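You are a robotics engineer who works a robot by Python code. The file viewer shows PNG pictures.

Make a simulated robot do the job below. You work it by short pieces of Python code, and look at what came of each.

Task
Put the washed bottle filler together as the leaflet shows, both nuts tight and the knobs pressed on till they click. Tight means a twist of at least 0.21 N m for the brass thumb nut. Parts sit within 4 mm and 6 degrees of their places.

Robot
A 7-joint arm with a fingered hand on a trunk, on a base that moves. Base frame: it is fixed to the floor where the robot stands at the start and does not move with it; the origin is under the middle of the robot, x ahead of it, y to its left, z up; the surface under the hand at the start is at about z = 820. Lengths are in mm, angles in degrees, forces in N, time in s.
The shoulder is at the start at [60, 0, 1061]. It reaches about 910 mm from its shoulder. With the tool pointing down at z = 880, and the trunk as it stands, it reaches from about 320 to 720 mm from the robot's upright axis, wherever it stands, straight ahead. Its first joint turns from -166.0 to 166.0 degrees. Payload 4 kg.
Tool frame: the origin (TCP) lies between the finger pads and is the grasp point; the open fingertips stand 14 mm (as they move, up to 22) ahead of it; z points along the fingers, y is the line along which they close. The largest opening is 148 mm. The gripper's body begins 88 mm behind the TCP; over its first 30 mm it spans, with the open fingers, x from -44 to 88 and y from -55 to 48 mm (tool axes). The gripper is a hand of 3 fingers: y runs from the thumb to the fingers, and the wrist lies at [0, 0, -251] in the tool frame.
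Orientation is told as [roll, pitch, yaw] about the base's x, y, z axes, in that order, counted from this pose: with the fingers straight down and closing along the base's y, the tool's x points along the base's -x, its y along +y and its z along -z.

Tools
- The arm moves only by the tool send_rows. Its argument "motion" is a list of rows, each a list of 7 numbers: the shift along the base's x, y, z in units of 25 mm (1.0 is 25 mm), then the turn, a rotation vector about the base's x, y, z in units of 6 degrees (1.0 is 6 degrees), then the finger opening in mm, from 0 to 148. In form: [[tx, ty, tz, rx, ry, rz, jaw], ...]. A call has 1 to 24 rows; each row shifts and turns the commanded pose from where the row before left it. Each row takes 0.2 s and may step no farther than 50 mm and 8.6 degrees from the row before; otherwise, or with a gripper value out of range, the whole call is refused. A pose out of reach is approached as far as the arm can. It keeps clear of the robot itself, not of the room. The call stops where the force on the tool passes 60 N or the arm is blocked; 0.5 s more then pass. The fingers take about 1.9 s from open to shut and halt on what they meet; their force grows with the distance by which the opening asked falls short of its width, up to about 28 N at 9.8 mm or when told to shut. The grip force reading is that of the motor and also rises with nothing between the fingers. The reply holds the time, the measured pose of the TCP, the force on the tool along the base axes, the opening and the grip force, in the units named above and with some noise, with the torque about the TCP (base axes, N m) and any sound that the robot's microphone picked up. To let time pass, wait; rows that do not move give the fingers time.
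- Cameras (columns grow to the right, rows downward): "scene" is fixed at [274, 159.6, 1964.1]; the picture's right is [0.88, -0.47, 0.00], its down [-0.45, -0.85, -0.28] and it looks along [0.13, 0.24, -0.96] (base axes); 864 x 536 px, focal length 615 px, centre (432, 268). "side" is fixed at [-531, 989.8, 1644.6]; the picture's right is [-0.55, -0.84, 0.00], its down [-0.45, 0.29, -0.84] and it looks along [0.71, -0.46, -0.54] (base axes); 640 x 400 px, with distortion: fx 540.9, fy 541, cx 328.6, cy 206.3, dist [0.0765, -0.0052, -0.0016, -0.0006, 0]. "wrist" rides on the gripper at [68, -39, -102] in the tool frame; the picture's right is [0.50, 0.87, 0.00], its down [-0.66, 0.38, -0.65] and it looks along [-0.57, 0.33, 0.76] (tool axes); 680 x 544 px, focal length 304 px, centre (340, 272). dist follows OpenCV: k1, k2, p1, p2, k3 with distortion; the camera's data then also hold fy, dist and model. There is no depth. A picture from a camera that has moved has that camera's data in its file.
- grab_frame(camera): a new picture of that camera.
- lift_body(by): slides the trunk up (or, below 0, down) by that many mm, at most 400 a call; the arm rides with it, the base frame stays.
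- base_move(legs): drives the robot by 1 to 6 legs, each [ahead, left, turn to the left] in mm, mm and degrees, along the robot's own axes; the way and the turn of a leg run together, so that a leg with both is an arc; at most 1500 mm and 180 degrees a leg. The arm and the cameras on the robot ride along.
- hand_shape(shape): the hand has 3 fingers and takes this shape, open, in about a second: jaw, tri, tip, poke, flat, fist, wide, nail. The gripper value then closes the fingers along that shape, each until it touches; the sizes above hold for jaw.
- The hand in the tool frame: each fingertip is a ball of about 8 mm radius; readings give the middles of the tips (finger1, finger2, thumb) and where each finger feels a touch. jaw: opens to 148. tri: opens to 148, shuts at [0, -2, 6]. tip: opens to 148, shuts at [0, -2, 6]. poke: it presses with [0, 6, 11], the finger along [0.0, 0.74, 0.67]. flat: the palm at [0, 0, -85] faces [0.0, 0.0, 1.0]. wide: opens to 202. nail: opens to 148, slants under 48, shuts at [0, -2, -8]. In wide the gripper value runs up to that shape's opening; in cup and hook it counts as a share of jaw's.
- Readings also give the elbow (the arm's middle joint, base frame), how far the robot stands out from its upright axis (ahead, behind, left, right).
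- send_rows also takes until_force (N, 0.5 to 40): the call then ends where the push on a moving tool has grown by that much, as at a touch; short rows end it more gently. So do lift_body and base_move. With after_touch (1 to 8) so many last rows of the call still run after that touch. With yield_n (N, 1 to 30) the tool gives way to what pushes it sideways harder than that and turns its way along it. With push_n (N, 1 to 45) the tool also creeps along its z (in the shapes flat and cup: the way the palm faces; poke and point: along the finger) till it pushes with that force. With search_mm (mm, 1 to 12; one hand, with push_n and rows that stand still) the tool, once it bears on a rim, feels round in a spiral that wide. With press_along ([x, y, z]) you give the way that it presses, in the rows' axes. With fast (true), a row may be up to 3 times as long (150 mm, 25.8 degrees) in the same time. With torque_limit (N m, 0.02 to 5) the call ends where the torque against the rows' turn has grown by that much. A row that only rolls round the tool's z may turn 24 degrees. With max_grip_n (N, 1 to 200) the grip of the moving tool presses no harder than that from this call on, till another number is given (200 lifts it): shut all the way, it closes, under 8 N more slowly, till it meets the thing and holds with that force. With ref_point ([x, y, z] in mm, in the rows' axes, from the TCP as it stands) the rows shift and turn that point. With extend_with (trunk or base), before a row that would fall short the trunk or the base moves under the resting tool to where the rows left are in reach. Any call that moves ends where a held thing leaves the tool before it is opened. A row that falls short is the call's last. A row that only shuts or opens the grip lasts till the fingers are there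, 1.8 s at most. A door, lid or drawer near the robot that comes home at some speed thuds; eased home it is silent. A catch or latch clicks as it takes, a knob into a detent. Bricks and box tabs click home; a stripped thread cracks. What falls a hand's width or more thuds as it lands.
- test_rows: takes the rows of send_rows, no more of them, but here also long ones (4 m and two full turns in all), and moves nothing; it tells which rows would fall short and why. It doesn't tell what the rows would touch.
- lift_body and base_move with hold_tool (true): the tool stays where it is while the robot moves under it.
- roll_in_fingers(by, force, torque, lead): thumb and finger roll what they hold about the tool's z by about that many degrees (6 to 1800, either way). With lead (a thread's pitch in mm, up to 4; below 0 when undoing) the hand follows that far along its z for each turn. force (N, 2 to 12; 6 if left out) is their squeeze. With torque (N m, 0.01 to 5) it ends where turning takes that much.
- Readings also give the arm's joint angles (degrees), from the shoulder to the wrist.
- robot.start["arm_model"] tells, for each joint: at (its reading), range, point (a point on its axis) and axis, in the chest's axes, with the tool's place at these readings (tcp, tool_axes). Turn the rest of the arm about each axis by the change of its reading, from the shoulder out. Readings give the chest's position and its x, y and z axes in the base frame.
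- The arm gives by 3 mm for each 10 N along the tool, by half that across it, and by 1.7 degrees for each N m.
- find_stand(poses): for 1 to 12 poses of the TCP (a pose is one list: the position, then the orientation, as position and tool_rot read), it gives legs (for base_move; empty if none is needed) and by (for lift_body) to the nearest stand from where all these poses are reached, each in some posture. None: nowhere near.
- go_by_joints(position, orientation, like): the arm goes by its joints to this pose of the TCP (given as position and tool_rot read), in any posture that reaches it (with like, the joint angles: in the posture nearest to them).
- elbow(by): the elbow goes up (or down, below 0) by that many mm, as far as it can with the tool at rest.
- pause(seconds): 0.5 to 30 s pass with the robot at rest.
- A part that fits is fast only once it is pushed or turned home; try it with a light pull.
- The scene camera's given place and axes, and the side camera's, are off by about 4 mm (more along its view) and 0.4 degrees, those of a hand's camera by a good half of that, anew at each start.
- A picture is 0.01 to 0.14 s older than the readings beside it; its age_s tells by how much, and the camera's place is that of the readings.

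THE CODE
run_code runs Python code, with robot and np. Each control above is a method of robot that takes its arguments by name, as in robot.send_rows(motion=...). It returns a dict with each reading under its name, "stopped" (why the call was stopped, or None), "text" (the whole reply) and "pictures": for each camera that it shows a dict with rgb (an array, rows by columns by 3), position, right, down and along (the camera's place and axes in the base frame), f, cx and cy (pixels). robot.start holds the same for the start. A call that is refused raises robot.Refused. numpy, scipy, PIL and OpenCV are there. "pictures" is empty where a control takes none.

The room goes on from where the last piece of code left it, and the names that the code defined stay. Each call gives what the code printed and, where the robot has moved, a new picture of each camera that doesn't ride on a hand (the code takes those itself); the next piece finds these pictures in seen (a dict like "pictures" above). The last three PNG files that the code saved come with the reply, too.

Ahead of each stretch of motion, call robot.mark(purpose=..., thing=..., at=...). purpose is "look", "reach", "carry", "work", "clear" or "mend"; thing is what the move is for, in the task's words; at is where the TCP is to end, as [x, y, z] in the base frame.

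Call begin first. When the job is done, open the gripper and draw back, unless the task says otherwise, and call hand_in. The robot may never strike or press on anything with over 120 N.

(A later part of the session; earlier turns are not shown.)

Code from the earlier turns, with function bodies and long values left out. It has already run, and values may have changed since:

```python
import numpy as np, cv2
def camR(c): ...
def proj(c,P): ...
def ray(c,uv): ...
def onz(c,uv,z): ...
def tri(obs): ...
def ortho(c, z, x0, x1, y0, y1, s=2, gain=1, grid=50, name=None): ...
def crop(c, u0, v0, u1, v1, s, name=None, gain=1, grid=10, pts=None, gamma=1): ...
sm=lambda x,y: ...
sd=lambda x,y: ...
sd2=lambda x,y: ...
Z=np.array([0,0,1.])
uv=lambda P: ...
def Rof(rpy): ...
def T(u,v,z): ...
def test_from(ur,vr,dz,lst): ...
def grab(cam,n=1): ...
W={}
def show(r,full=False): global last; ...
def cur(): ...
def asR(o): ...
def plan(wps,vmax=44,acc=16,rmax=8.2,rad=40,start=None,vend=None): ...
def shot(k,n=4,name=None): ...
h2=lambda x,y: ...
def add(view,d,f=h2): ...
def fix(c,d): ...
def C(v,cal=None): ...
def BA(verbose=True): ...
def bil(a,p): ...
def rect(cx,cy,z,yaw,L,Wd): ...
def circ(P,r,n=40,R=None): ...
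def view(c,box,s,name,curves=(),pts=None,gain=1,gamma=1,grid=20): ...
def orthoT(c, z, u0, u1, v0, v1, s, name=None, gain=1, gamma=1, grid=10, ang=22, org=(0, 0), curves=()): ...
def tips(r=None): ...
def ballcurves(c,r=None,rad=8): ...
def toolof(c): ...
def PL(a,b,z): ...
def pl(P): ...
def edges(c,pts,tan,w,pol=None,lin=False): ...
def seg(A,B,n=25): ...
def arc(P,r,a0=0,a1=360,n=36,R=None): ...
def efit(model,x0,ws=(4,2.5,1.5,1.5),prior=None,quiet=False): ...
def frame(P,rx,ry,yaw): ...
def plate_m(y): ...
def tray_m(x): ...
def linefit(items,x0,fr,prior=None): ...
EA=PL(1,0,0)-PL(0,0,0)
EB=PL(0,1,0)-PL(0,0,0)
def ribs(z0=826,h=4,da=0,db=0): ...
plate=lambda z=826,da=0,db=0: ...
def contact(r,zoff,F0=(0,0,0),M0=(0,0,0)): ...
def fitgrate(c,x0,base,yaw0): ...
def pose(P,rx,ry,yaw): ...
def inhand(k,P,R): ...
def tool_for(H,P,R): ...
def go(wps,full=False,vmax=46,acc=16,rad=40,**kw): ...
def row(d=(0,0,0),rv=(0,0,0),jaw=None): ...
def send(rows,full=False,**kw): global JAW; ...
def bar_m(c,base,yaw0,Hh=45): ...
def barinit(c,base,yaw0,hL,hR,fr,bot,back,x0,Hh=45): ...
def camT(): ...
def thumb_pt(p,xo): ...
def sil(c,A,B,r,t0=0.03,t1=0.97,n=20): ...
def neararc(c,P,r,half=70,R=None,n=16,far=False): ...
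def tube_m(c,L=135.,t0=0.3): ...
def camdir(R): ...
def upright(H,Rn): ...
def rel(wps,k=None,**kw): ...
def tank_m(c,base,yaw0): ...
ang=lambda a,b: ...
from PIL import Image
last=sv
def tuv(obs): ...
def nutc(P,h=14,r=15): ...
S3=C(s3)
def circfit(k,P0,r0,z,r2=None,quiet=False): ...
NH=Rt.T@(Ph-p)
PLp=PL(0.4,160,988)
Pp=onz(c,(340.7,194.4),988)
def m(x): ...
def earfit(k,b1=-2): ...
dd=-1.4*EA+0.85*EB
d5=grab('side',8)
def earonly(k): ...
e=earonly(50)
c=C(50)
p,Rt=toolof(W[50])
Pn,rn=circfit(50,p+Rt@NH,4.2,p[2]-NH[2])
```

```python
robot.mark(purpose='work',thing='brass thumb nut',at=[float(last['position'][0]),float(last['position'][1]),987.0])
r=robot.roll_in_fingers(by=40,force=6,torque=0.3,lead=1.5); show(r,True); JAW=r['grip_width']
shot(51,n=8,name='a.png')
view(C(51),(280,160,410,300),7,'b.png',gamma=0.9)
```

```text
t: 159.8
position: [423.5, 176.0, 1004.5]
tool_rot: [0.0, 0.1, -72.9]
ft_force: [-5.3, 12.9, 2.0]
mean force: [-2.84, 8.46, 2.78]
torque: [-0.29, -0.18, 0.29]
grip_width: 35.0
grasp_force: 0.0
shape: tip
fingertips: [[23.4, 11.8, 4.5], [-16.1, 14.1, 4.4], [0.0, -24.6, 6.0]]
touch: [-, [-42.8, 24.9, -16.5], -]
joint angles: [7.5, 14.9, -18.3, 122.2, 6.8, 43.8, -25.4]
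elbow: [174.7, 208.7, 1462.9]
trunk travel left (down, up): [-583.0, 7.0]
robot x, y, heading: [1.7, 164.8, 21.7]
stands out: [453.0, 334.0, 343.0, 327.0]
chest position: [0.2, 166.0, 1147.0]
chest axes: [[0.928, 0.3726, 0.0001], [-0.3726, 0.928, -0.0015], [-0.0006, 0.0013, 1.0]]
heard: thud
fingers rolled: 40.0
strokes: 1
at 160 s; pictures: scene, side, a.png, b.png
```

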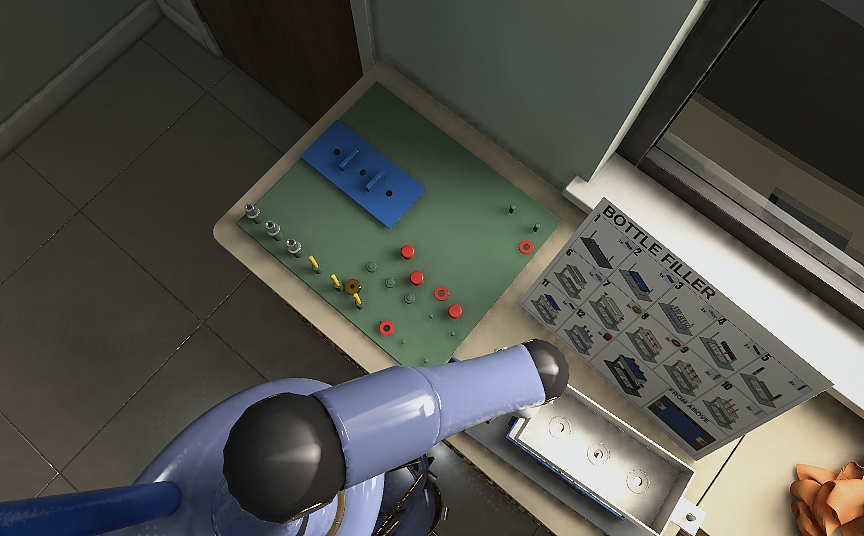

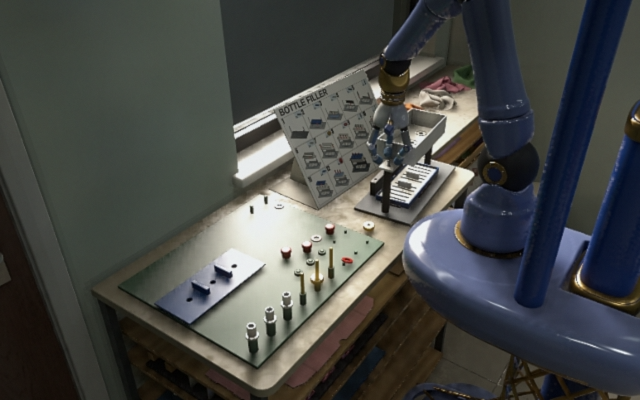

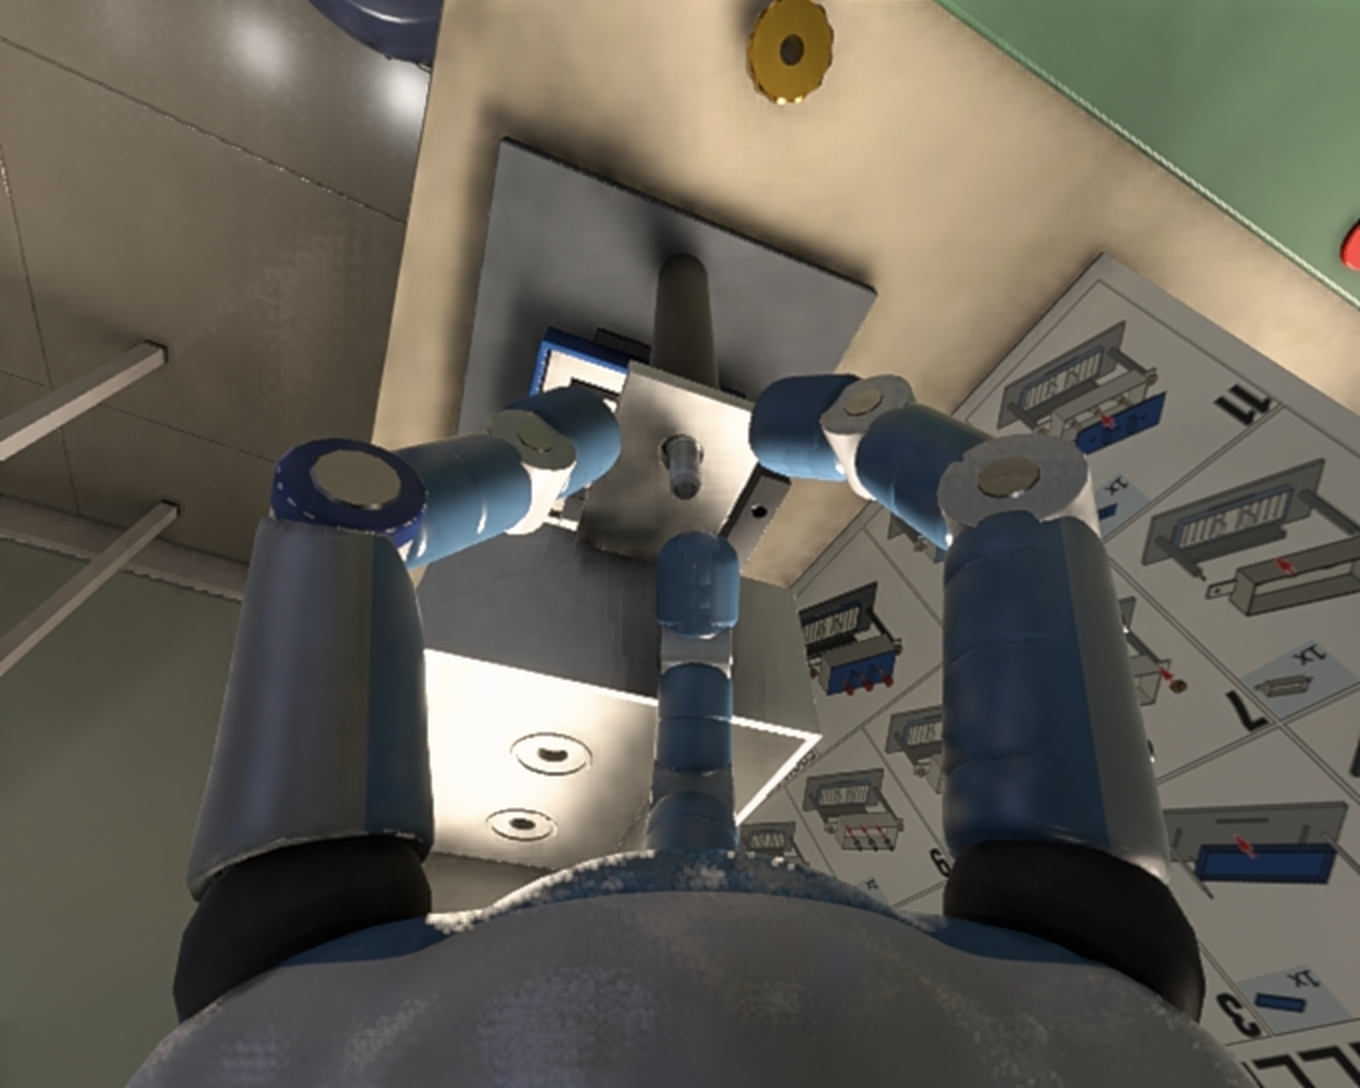

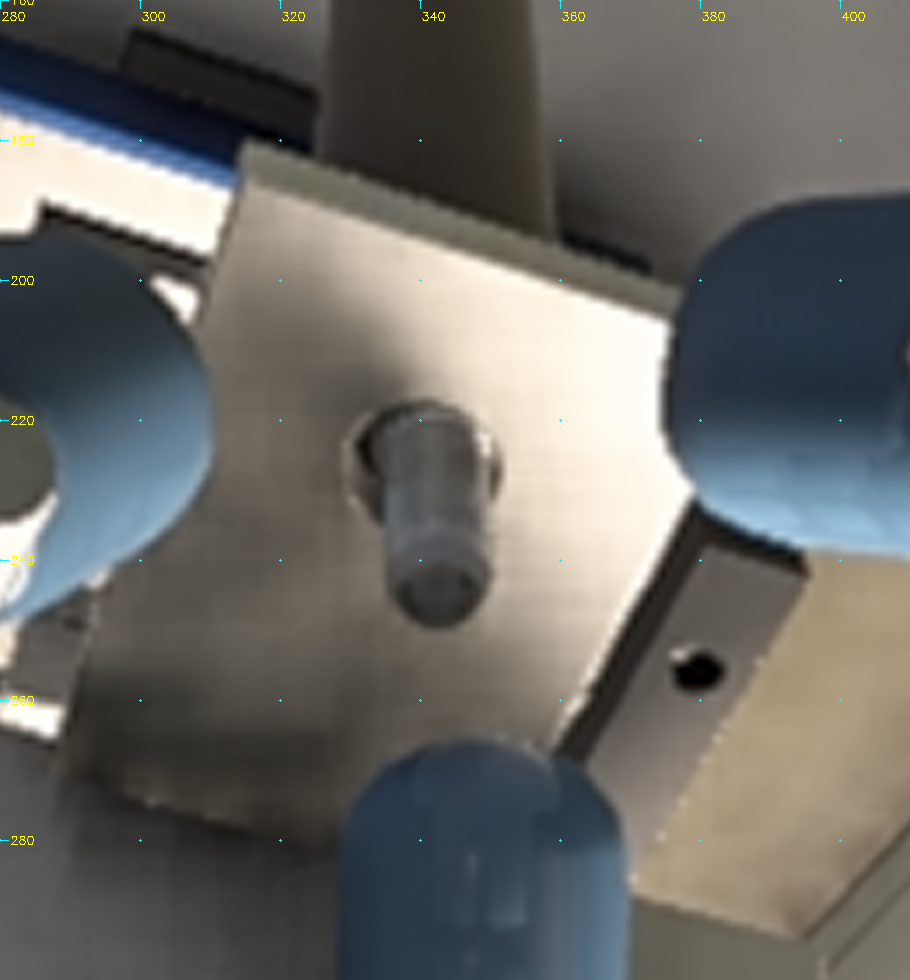

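```python
d6=grab('side',12); s6=grab('scene',8); D6=C(d6)
crop(D6,350,210,390,245,22,'a.png',grid=5)
crop(C(51),360,0,430,65,12,'b.png',grid=10,gamma=0.8)
a=crop(S3,600,440,720,536,6,grid=20); b=crop(C(s6),600,440,720,536,6,grid=20)
Image.fromarray(np.hstack([a,b])).save('c.png')
print(tuv([(C(51),(395.7,24.3)),(D6,(369,226.5))]))
print(pl(np.array(last['position'])))
```

```text
(array([460.7,  86.3, 826.5]), [array([-2.7, -0.1]), array([-0.7, -0.2])])
[3.0000e-02 1.6567e+02 1.0045e+03]
at 160 s; pictures: a.png, b.png, c.png
```

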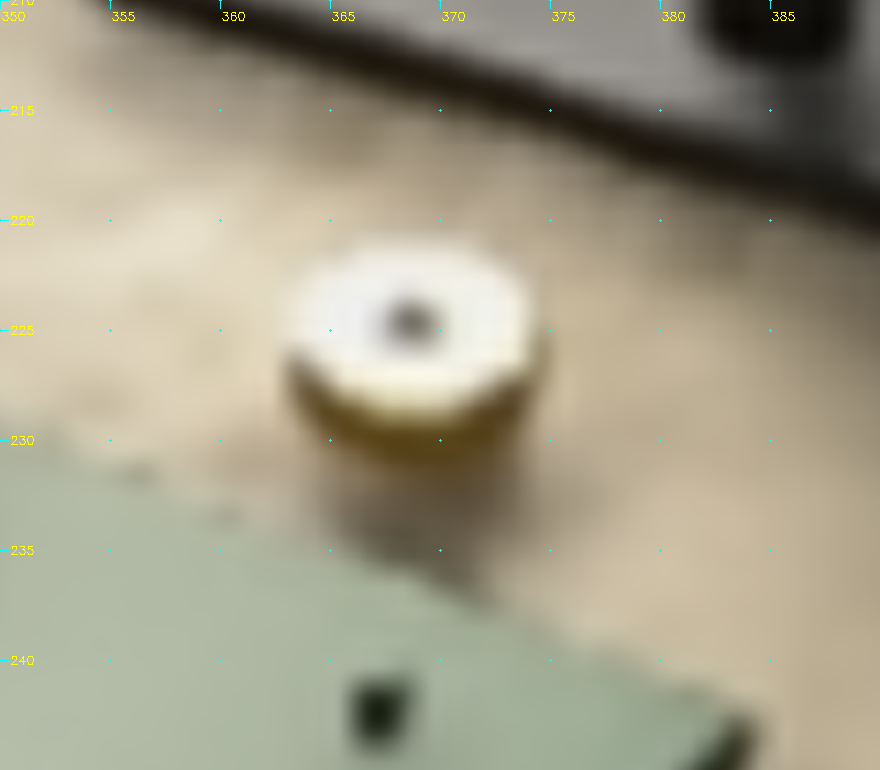

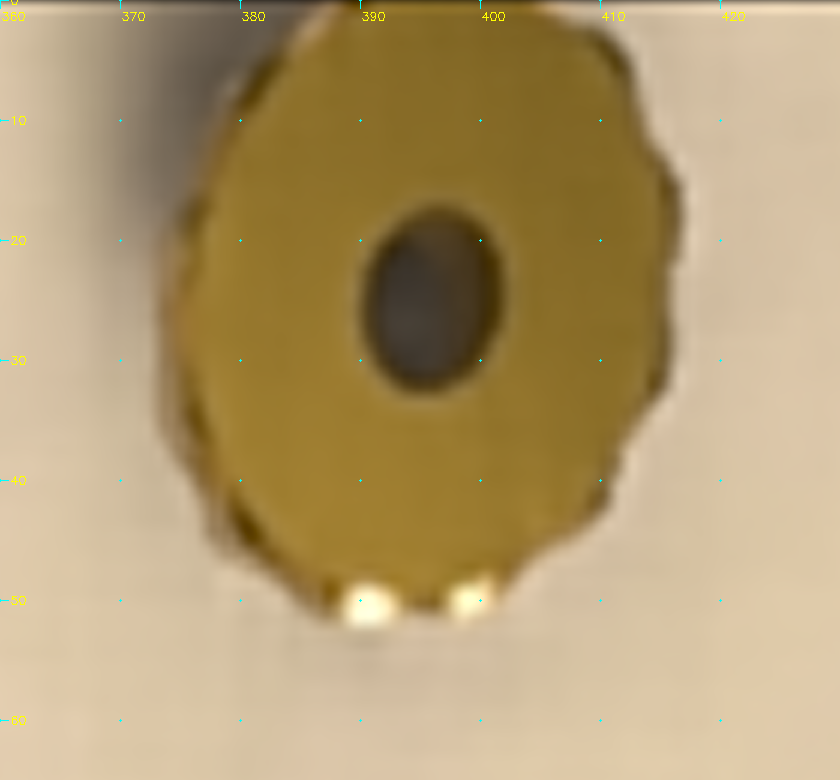

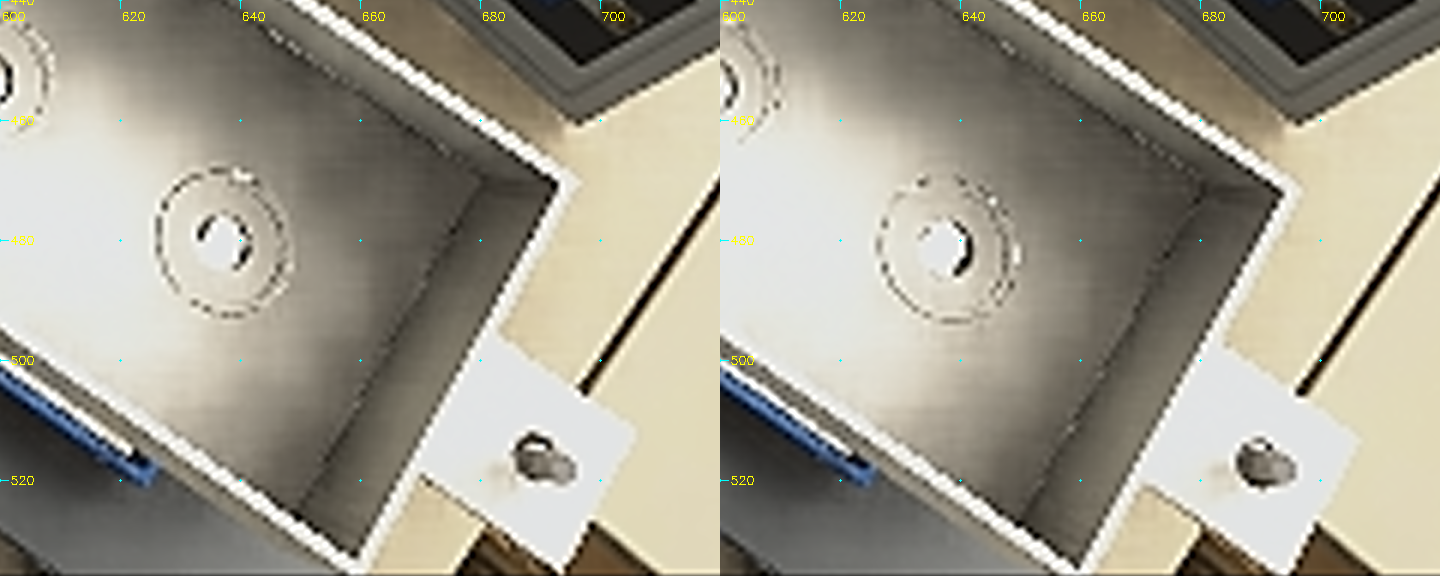

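```python
Pf,_=tri([(C(51),(395.7,24.3)),(D6,(368.7,224.6))]); print(uv(Pf),pl(Pf))
robot.mark(purpose='mend',thing='brass thumb nut',at=[float(Pf[0]),float(Pf[1]),839.0])
p0=np.array(last['position'])
tg=Pf.copy(); tg[2]=864
go([(p0+Z*22+EB*2,-73,35),(np.array([Pf[0],Pf[1],1022]),-73,41),(tg,-73,41)],rad=22,vmax=36,acc=13,full=True)
shot(52,n=8,name='a.png')
```

```text
[460.7  86.5 832.5] [  9.29 247.14 832.45]
t: 162.3
position: [394.9, 249.2, 864.2]
tool_rot: [0.0, 0.0, -73.1]
ft_force: [1.1, 0.0, -0.6]
torque: [-0.04, -0.06, -0.01]
grip_width: 40.3
grasp_force: 0.0
shape: tip
fingertips: [[23.6, 14.6, 5.0], [-25.5, 14.4, 5.7], [-0.7, -28.4, 5.8]]
joint angles: [5.1, 32.7, -7.4, 129.9, 13.3, 18.1, -19.0]
elbow: [263.0, 244.1, 1411.7]
joints allow a turn about the tool's z of: [240.0, -230.0]
trunk travel left (down, up): [-583.0, 7.0]
robot x, y, heading: [1.7, 164.7, 21.7]
stands out: [452.0, 334.0, 341.0, 327.0]
chest position: [0.4, 164.0, 1147.1]
chest axes: [[0.9281, 0.3723, -0.0002], [-0.3723, 0.9281, 0.0], [0.0002, 0.0001, 1.0]]
at 162 s; pictures: scene, side, a.png
```

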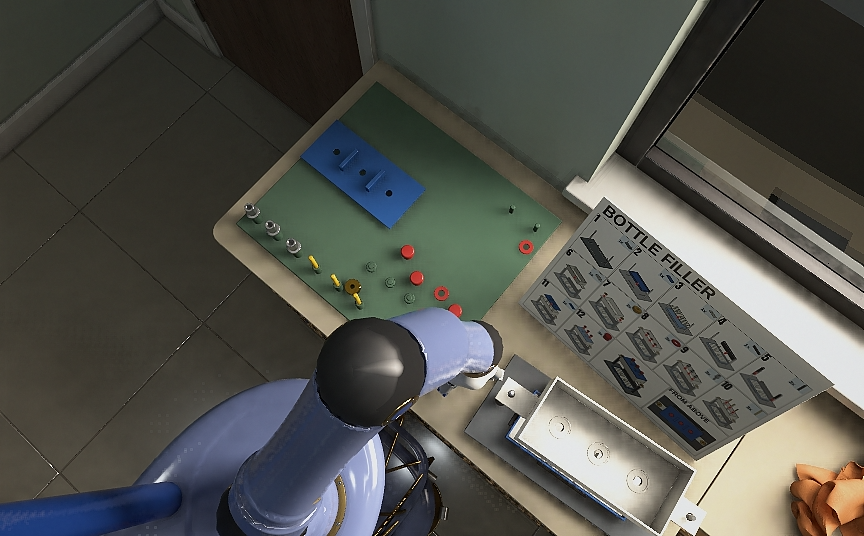

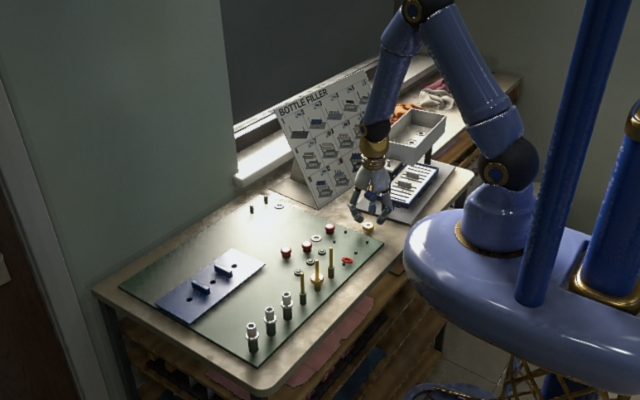

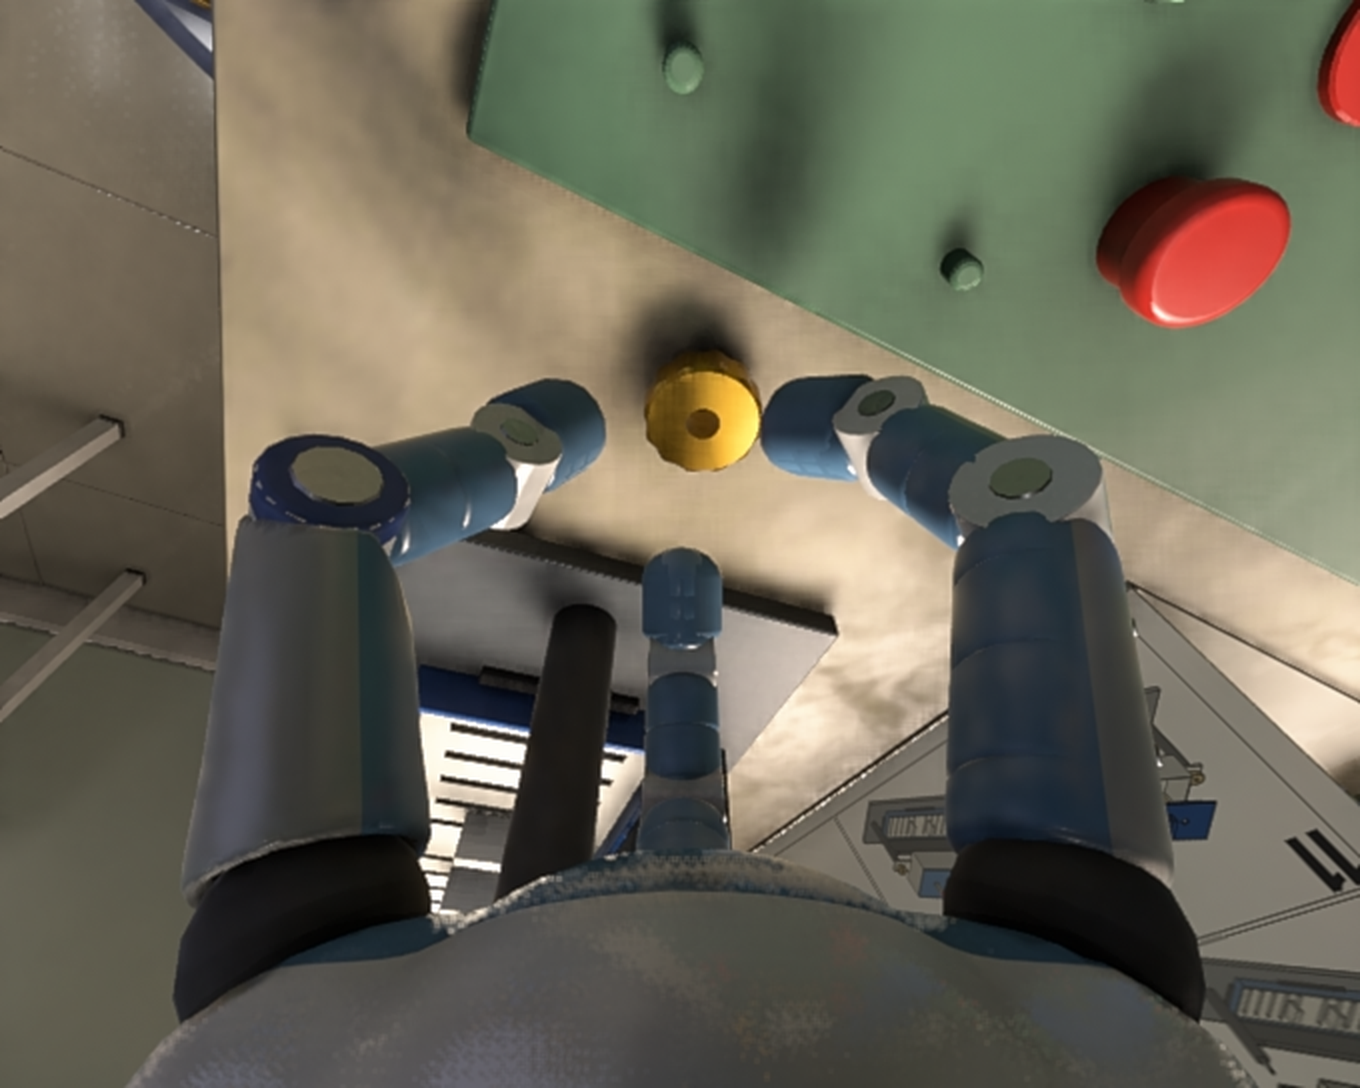

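```python
c=C(52)
print(tuv([(c,h2(703,423)),(D6,(368.7,224.6))]))
for z in (832,834.5,837):
    Ph,rh=circfit(52,onz(c,h2(703,423),z),4.2,z); print(z,uv(Ph),rh)
view(c,(310,165,395,245),11,'b.png',curves=[circ(onz(c,h2(703,423),834),r_) for r_ in (4.2,14.3,15.3)],gamma=0.9)
c=C(46);view(c,(305,175,390,255),11,'a.png',curves=[circ(onz(c,(344.6,219.3),839),r_) for r_ in (4.2,14.3,15.3)],gamma=0.9)
```

```text
(array([459.5,  87.9, 833.5]), [array([-1.2,  0.1]), array([-0.2, -0. ])])
fit [394.45 253.38   4.2 ] inl 36/36 med 0.08
832 [460.6  87.2 832. ] 4.196936543490477
fit [393.34 254.27   4.12] inl 36/36 med 0.07
834.5 [460.   88.4 834.5] 4.117610532372412
fit [392.24 255.16   4.04] inl 36/36 med 0.07
837 [459.3  89.6 837. ] 4.039056040883562
at 162 s; pictures: b.png, a.png
```

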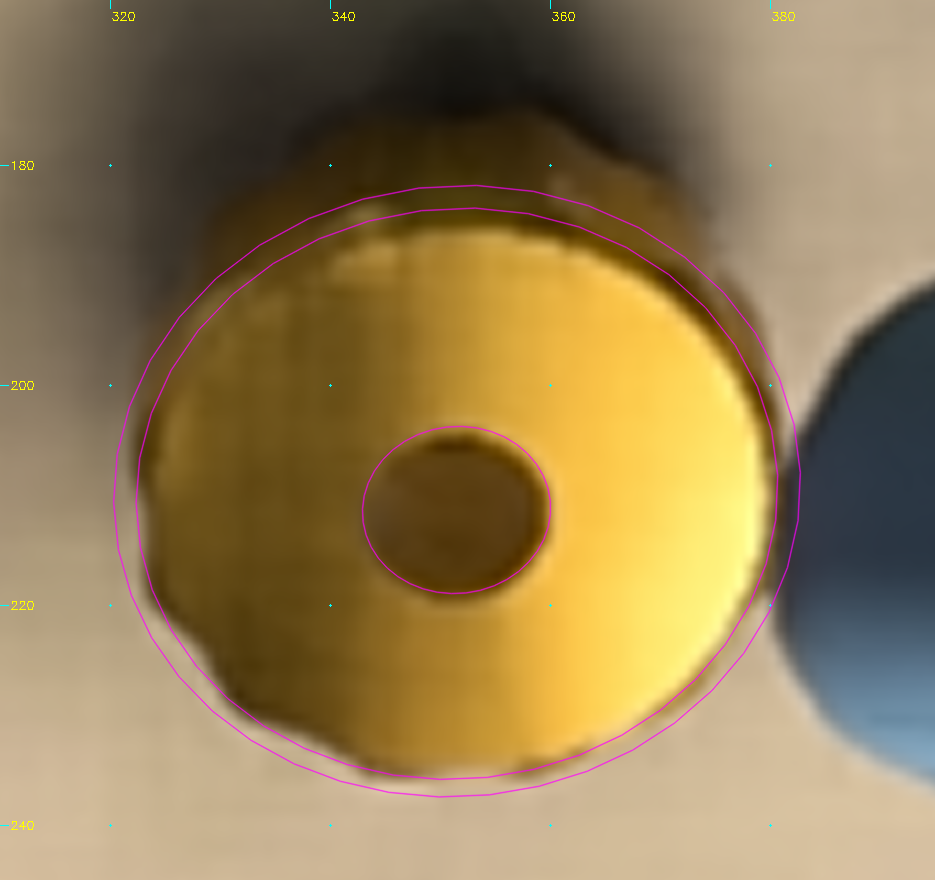

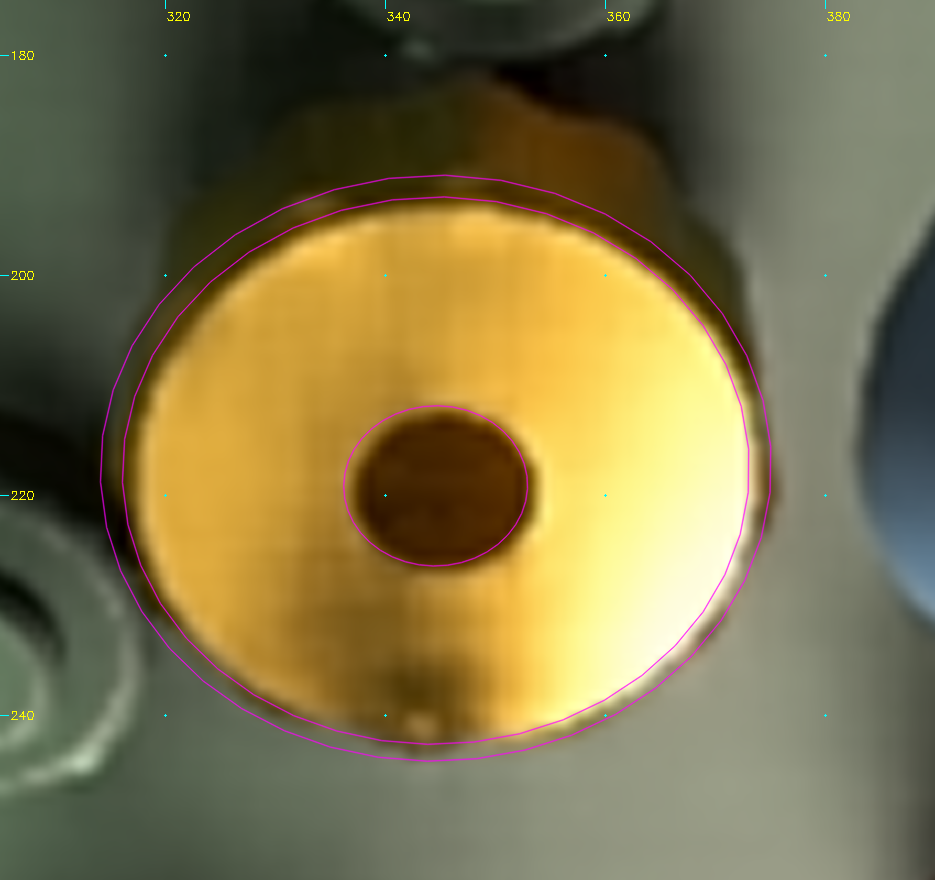

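```python
Ph,rh=circfit(52,onz(C(52),h2(703,423),832.8),4.2,832.8)
R=Rof([0,0,-73]); tgt=Ph-R@np.array([-1.3,1.1,0]); tgt[2]=838.0
rel([(tgt,-73,41)],52,vmax=12,acc=6)
send([row(jaw=21)],full=True)
shot(53,n=6)
p,Rt=toolof(W[53]); Ph,rh=circfit(53,onz(C(53),h2(685,505),832.8),4.2,832.8); NH=Rt.T@(Ph-p); print(NH,rh)
view(C(53),(280,160,410,300),7,'b.png',gamma=0.9)
```

```text
fit [394.09 253.67   4.17] inl 36/36 med 0.07
t 163.4 stop None pos [393.9, 255.1, 836.6] uv [460.8  89.  836.6] rot [0.1, 0.0, -73.1] F [0.5, -0.7, 0.1] M [-0.01, -0.01, 0.02] w 40.3 g 0.1
    {"joints allow a turn about the tool's z of": [240.0, -230.0]}
t: 164.7
position: [393.8, 255.1, 836.4]
tool_rot: [0.1, 0.0, -73.1]
ft_force: [-0.5, 0.1, 0.1]
mean force: [-0.18, -0.19, 0.14]
torque: [0.03, 0.0, -0.02]
grip_width: 27.9
grasp_force: 17.3
shape: tip
fingertips: [[16.8, 9.9, 5.4], [-18.5, 9.4, 4.9], [0.0, -18.8, 4.8]]
touch: [[12.5, 7.3, 5.6], [-13.0, 7.1, 4.9], [-0.3, -14.3, 4.4]]
joint angles: [5.6, 37.3, -5.5, 129.1, 14.4, 14.1, -18.9]
elbow: [279.8, 246.2, 1392.7]
joints allow a turn about the tool's z of: [240.0, -230.0]
trunk travel left (down, up): [-583.0, 7.0]
robot x, y, heading: [1.7, 164.7, 21.7]
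stands out: [452.0, 334.0, 341.0, 327.0]
chest position: [0.3, 164.0, 1147.0]
chest axes: [[0.9281, 0.3723, -0.0001], [-0.3723, 0.9281, 0.0], [0.0001, 0.0001, 1.0]]
fit [394.68 254.95   4.26] inl 36/36 med 0.06
[-0.7519798   0.42472798  5.28406211] 4.261896741906396
at 165 s; pictures: scene, side, b.png
```

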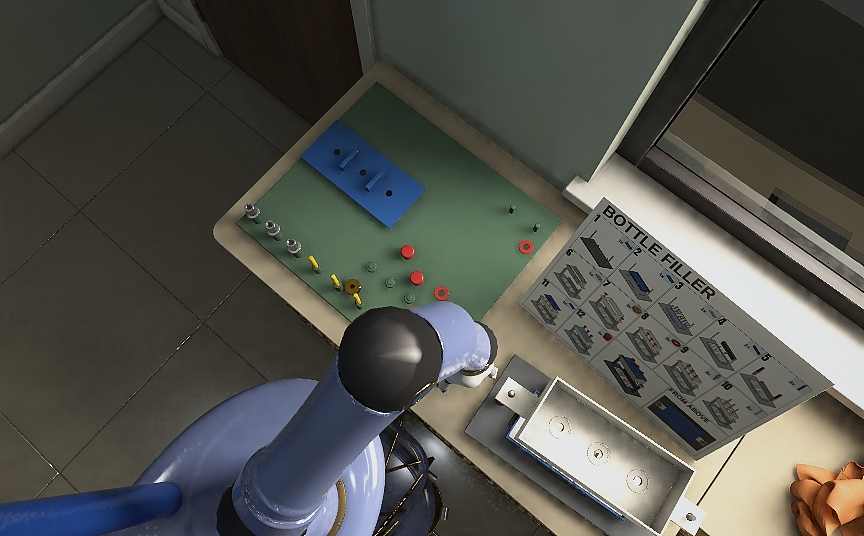

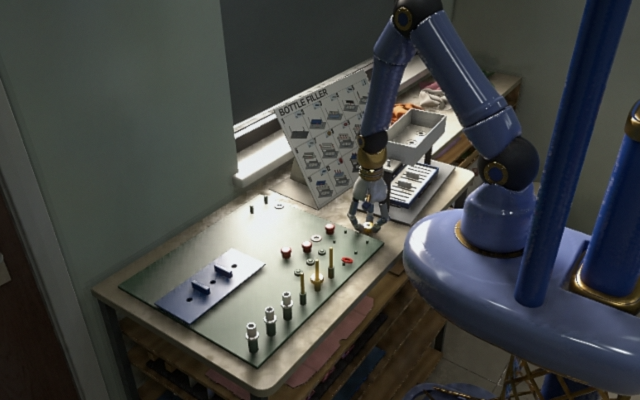

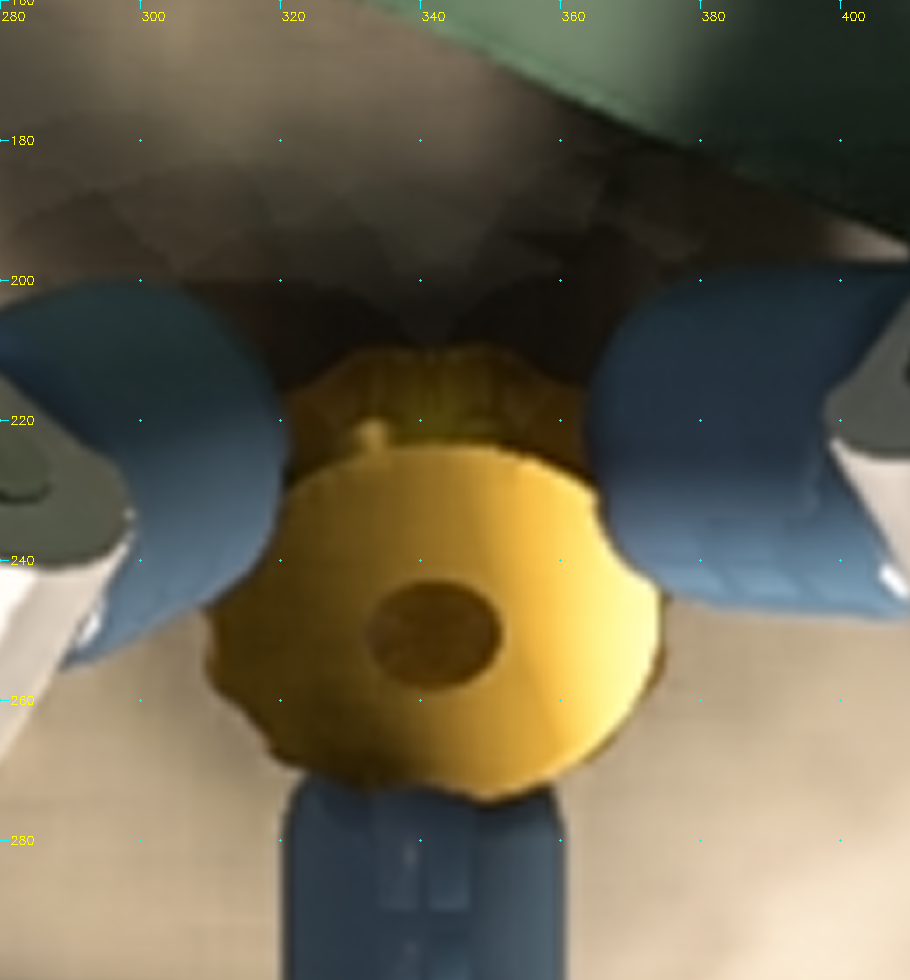

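```python
R=Rof([0,0,-15]); hov=PL(0.2,159.8,0)-camdir(R)*5; hov[2]=1026
robot.mark(purpose='mend',thing='brass thumb nut',at=[float(PLp[0]),float(PLp[1]),1006.0])
p0=np.array(last['position'])
go([(np.array([p0[0],p0[1],1032]),-60,21),(hov+Z*6,-15,21),(hov,-15,21)],rad=30,vmax=40,acc=14,full=True)
shot(54,n=8,name='a.png')
view(C(54),(280,160,410,300),7,'b.png',curves=[circ(PLp,3),circ(PL(0.4,160,967),4)],gamma=0.9)
```

```text
t: 167.7
position: [434.4, 172.1, 1026.7]
tool_rot: [-0.1, 0.0, -14.9]
ft_force: [0.2, -0.2, -1.2]
torque: [-0.01, -0.02, 0.02]
grip_width: 28.1
grasp_force: 20.8
shape: tip
fingertips: [[15.3, 9.1, 4.2], [-17.9, 9.3, 5.3], [-0.1, -19.0, 4.5]]
touch: [[12.7, 7.7, 5.6], [-14.3, 7.3, 5.5], [0.5, -13.4, 3.9]]
joint angles: [15.4, 13.3, -9.7, 118.8, 2.9, 48.0, -79.9]
elbow: [171.0, 193.3, 1468.3]
joints allow a turn about the tool's z of: [310.0, -100.0]
trunk travel left (down, up): [-583.0, 7.0]
robot x, y, heading: [1.7, 164.7, 21.7]
stands out: [468.0, 334.0, 341.0, 327.0]
chest position: [0.5, 163.9, 1147.0]
chest axes: [[0.9281, 0.3723, -0.0002], [-0.3723, 0.9281, 0.0001], [0.0002, 0.0, 1.0]]
at 168 s; pictures: scene, side, a.png, b.png
```

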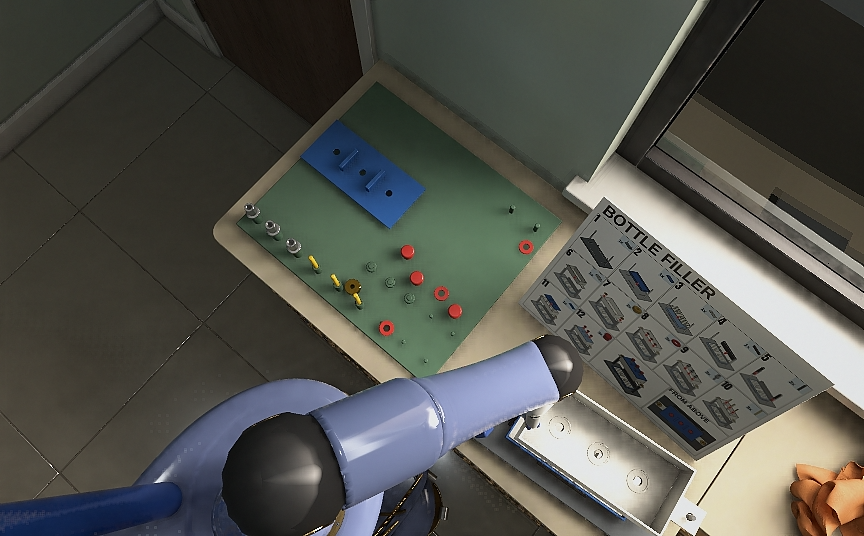

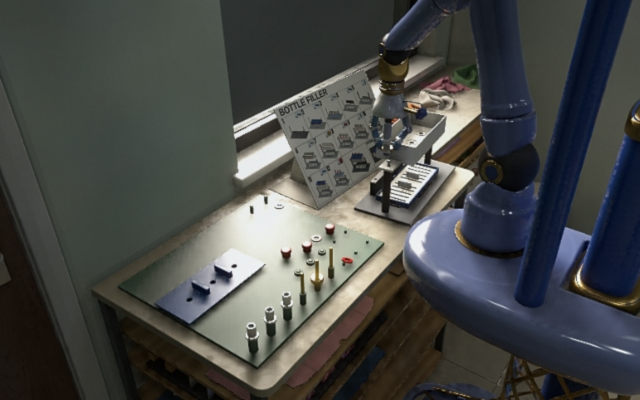

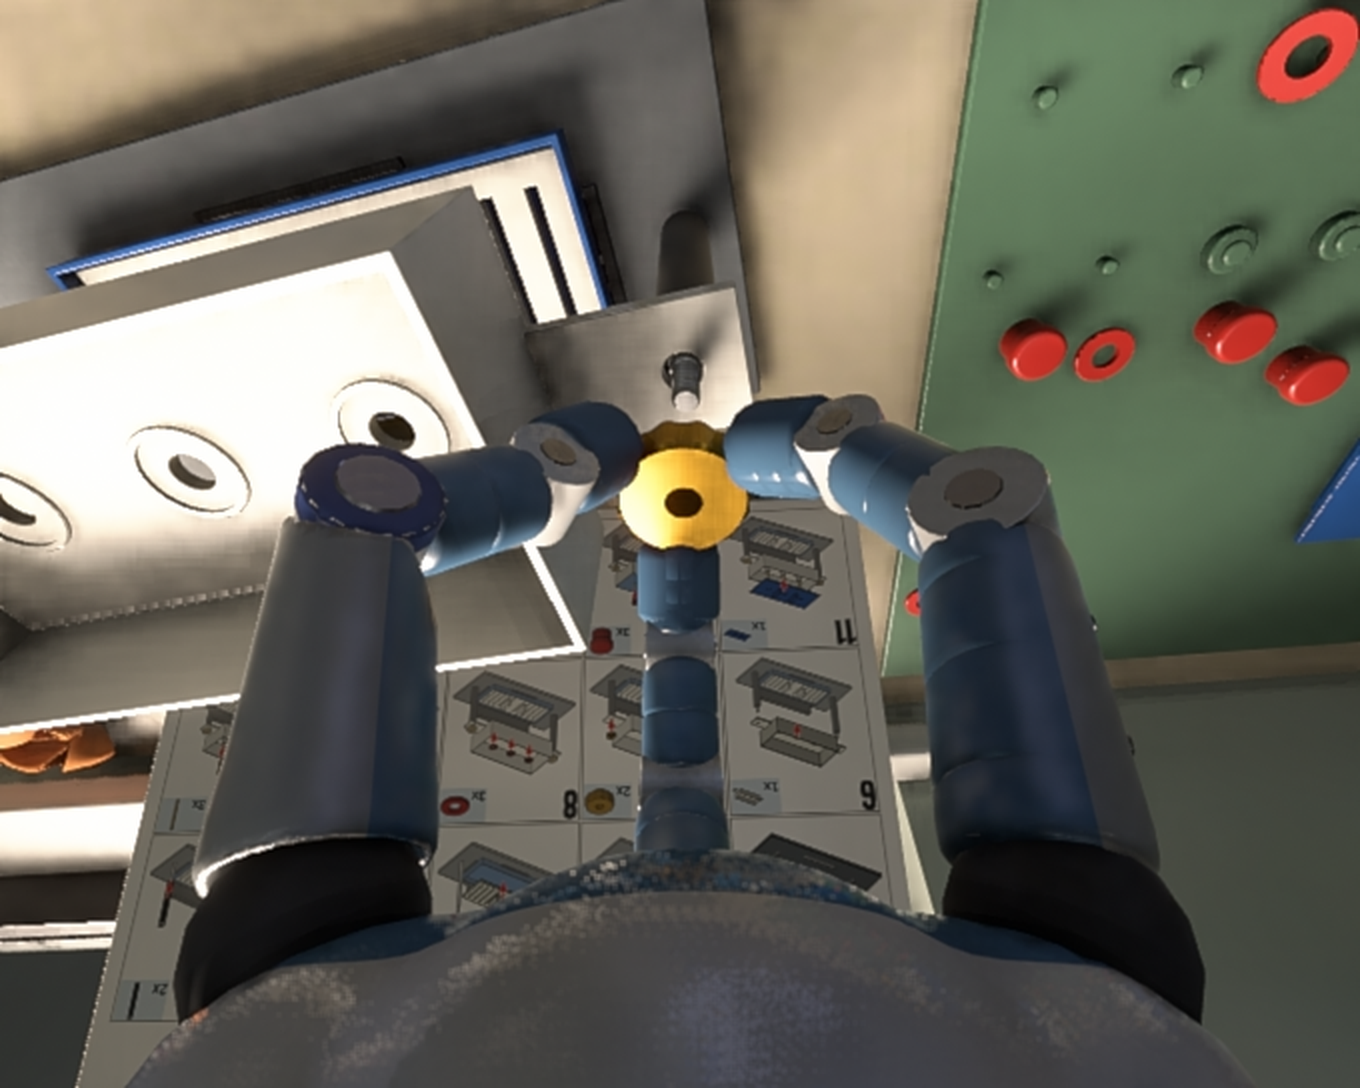

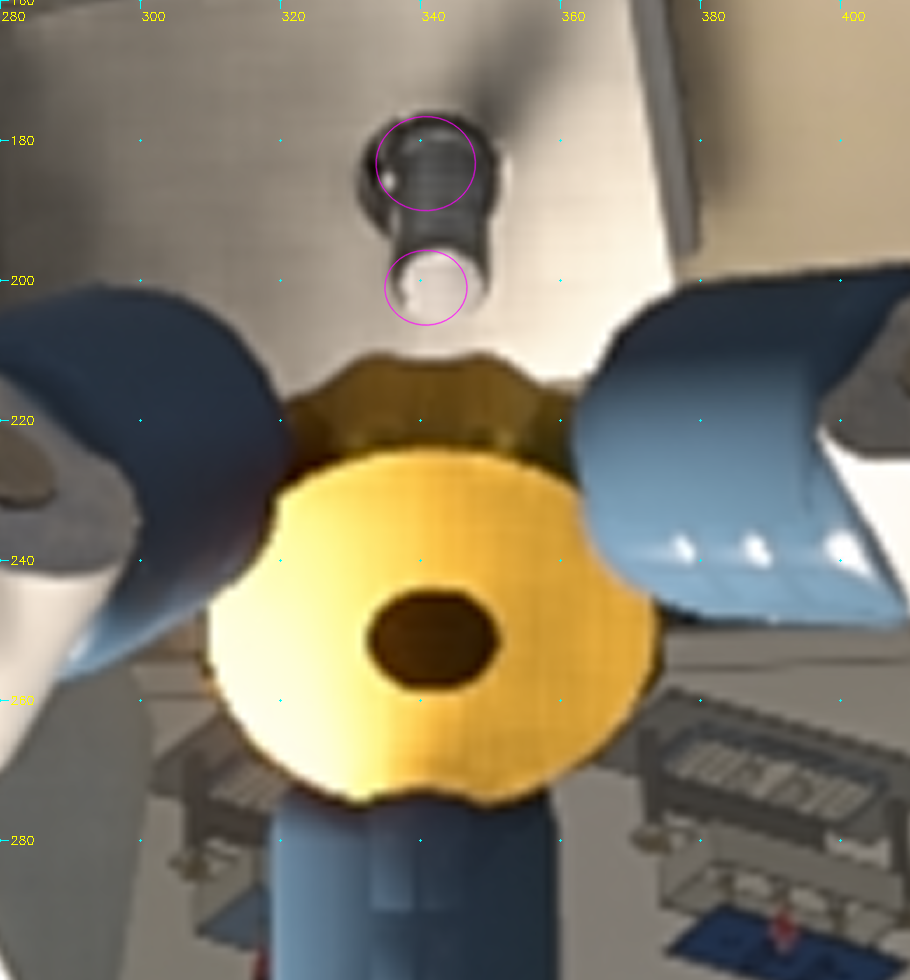

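```python
def earhole(k,b0):
    c=C(k)
    def m2(y): return [neararc(c,PL(y[0],y[1],967),y[2],half=95)]
    return efit(m2,[b0[0],b0[1],5.95],ws=(4,2.5,1.5),prior=None)
c=C(54); p,Rt=toolof(W[54])
Pn,rn=circfit(54,onz(c,(342,251.3),p[2]-6.3),4.2,p[2]-6.3); NH=Rt.T@(Pn-p); print('nut',NH,rn)
Pp=onz(c,(343,201.3),988); print('post',pl(Pp))
e0=earhole(54,pl(onz(c,(341.3,186),967)))
POFF=pl(Pp)[:2]-e0[:2]; print('post rel. ear hole',POFF)
d=Pp-Pn; d[2]=0; t1=p+d; t1[2]=1014
rel([(t1,-15,21)],54,vmax=8,acc=5)
shot(55,n=8); e1=earhole(55,e0); p,Rt=toolof(W[55])
print('post',e1[:2]+POFF,'nut',pl(p+Rt@NH))
view(C(55),(280,160,410,300),7,'b.png',curves=[circ(PL(e1[0],e1[1],967),e1[2])],gamma=0.9)
```

```text
fit [433.66 173.49   4.19] inl 36/36 med 0.05
nut [-1.82336457  0.89425414  6.29912589] 4.1876820080052335
post [7.0000e-01 1.6106e+02 9.8800e+02]
fit [  1.89 160.05   5.81] inl 15/16 med 0.10
post rel. ear hole [-1.18910832  1.01456822]
t 168.9 stop None pos [425.2, 170.4, 1014.4] uv [ 458.1   -1.3 1014.4] rot [-0.1, -0.1, -14.9] F [0.5, 0.5, 0.0] M [-0.02, -0.01, 0.01] w 27.6 g 14.8
    {'touch': [[13.3, 5.7, 4.5], [-12.8, 6.5, 5.2], [0.0, -13.8, 4.3]], "joints allow a turn about the tool's z of": [310.0, -100.0]}
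fit [  2.98 158.39   6.11] inl 15/16 med 0.12
post [  1.79331223 159.4010794 ] nut [   1.29  159.39 1008.83]
at 169 s; pictures: scene, side, b.png
```

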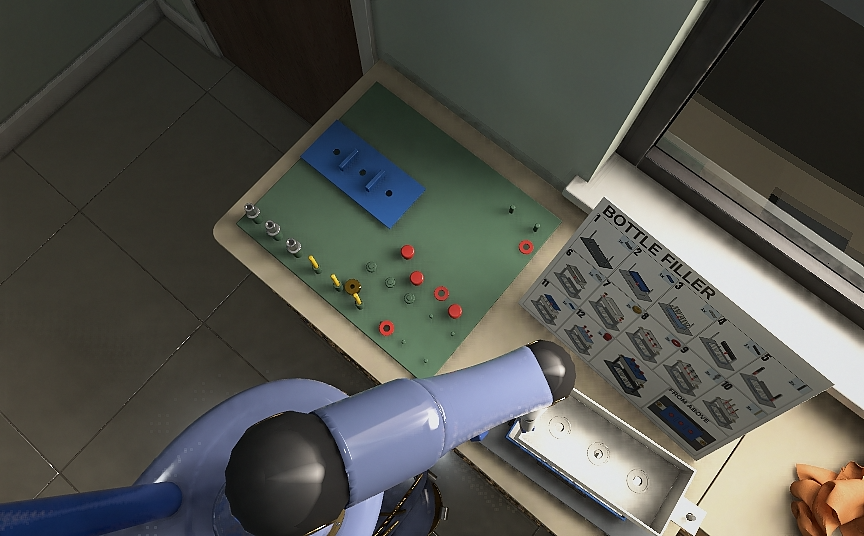

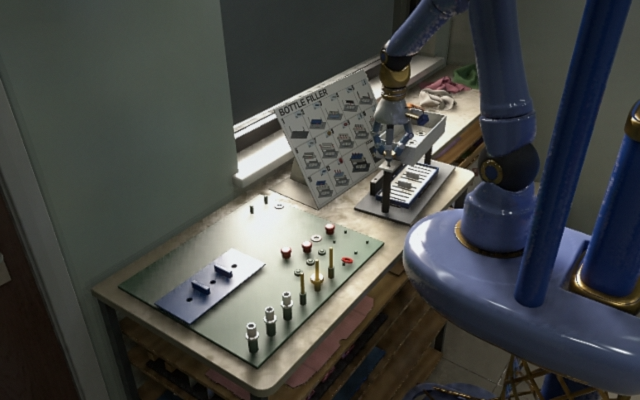

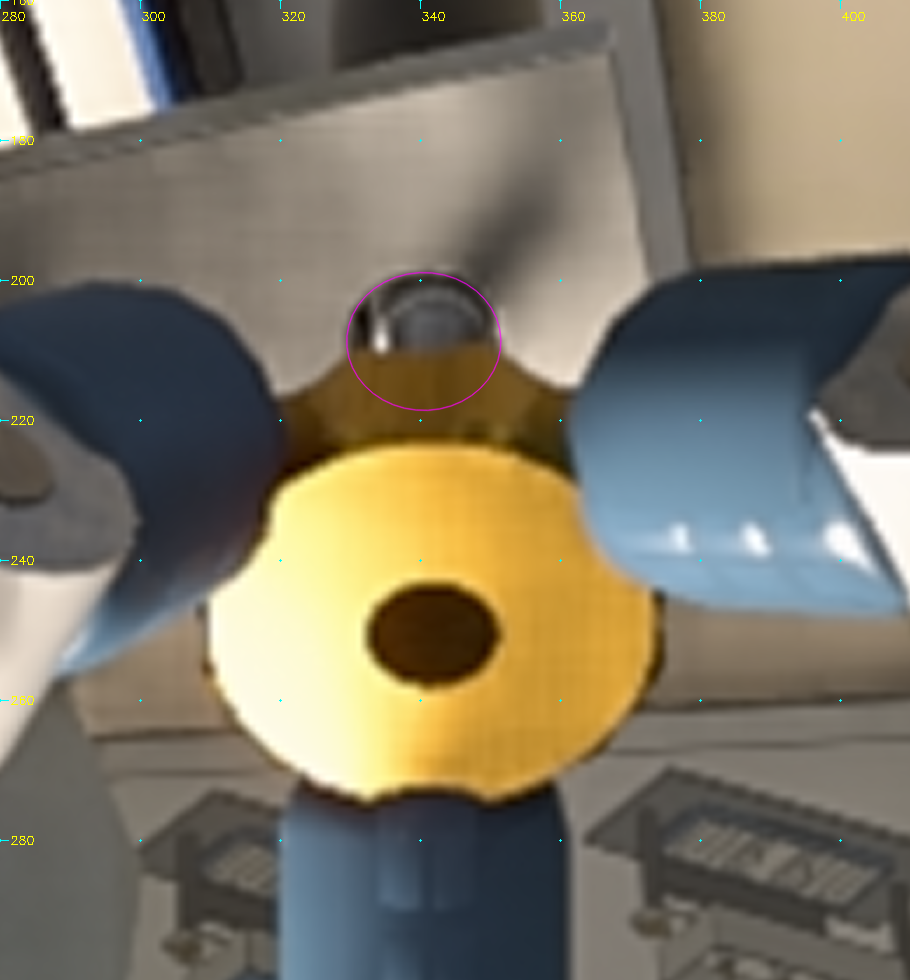

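```python
send([row(0.4*EA-Z*2.0)]+[row((0,0,-2))]*9,until_force=3,full=True)
z0=last['position'][2]
robot.mark(purpose='work',thing='brass thumb nut',at=[float(last['position'][0]),float(last['position'][1]),1004.0])
send([row()]*2+[row(rv=(0,0,-7))]*4+[row()]*2,push_n=5,full=True)
shot(56,n=8)
view(C(56),(280,160,410,300),7,'b.png',gamma=0.9)
```

```text
t: 170.6
position: [424.6, 171.2, 1006.3]
tool_rot: [-0.1, -0.1, -14.9]
ft_force: [0.4, -0.7, 1.5]
torque: [-0.01, 0.01, 0.0]
grip_width: 27.6
grasp_force: 15.7
shape: tip
fingertips: [[17.4, 9.7, 4.0], [-17.8, 9.2, 4.4], [-0.3, -19.4, 5.3]]
touch: [[12.4, 6.8, 4.9], [-13.2, 6.8, 5.1], [0.7, -13.6, 4.8]]
joint angles: [15.6, 14.5, -9.5, 121.7, 3.2, 44.0, -80.3]
elbow: [174.0, 195.1, 1465.6]
joints allow a turn about the tool's z of: [310.0, -100.0]
trunk travel left (down, up): [-582.0, 8.0]
robot x, y, heading: [1.7, 164.7, 21.7]
stands out: [460.0, 334.0, 341.0, 327.0]
chest position: [0.2, 163.9, 1147.1]
chest axes: [[0.9281, 0.3722, 0.0], [-0.3722, 0.9281, 0.0], [0.0, 0.0, 1.0]]
stopped in row 6: the force on the tool changed by as much as was asked; the commanded pose now lies on the row's line, as far along as the tool got
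t: 172.3
position: [426.0, 170.8, 1004.9]
tool_rot: [0.1, 0.2, -43.0]
ft_force: [-0.5, 0.8, 2.6]
mean force: [-0.35, 0.88, 4.02]
torque: [0.02, 0.04, -0.03]
grip_width: 27.7
grasp_force: 19.6
shape: tip
fingertips: [[16.6, 9.1, 3.9], [-17.8, 9.2, 4.4], [-0.1, -18.9, 3.9]]
touch: [[11.5, 5.9, 3.9], [-13.7, 7.0, 5.0], [-0.7, -15.3, 5.5]]
joint angles: [12.0, 14.9, -13.9, 121.5, 5.3, 44.3, -54.3]
elbow: [177.2, 198.2, 1463.5]
joints allow a turn about the tool's z of: [280.0, -130.0]
trunk travel left (down, up): [-582.0, 8.0]
robot x, y, heading: [1.7, 164.7, 21.7]
stands out: [454.0, 334.0, 341.0, 327.0]
chest position: [0.1, 164.0, 1147.1]
chest axes: [[0.9281, 0.3723, 0.0001], [-0.3723, 0.9281, -0.0001], [-0.0002, 0.0001, 1.0]]
at 172 s; pictures: scene, side, b.png
```

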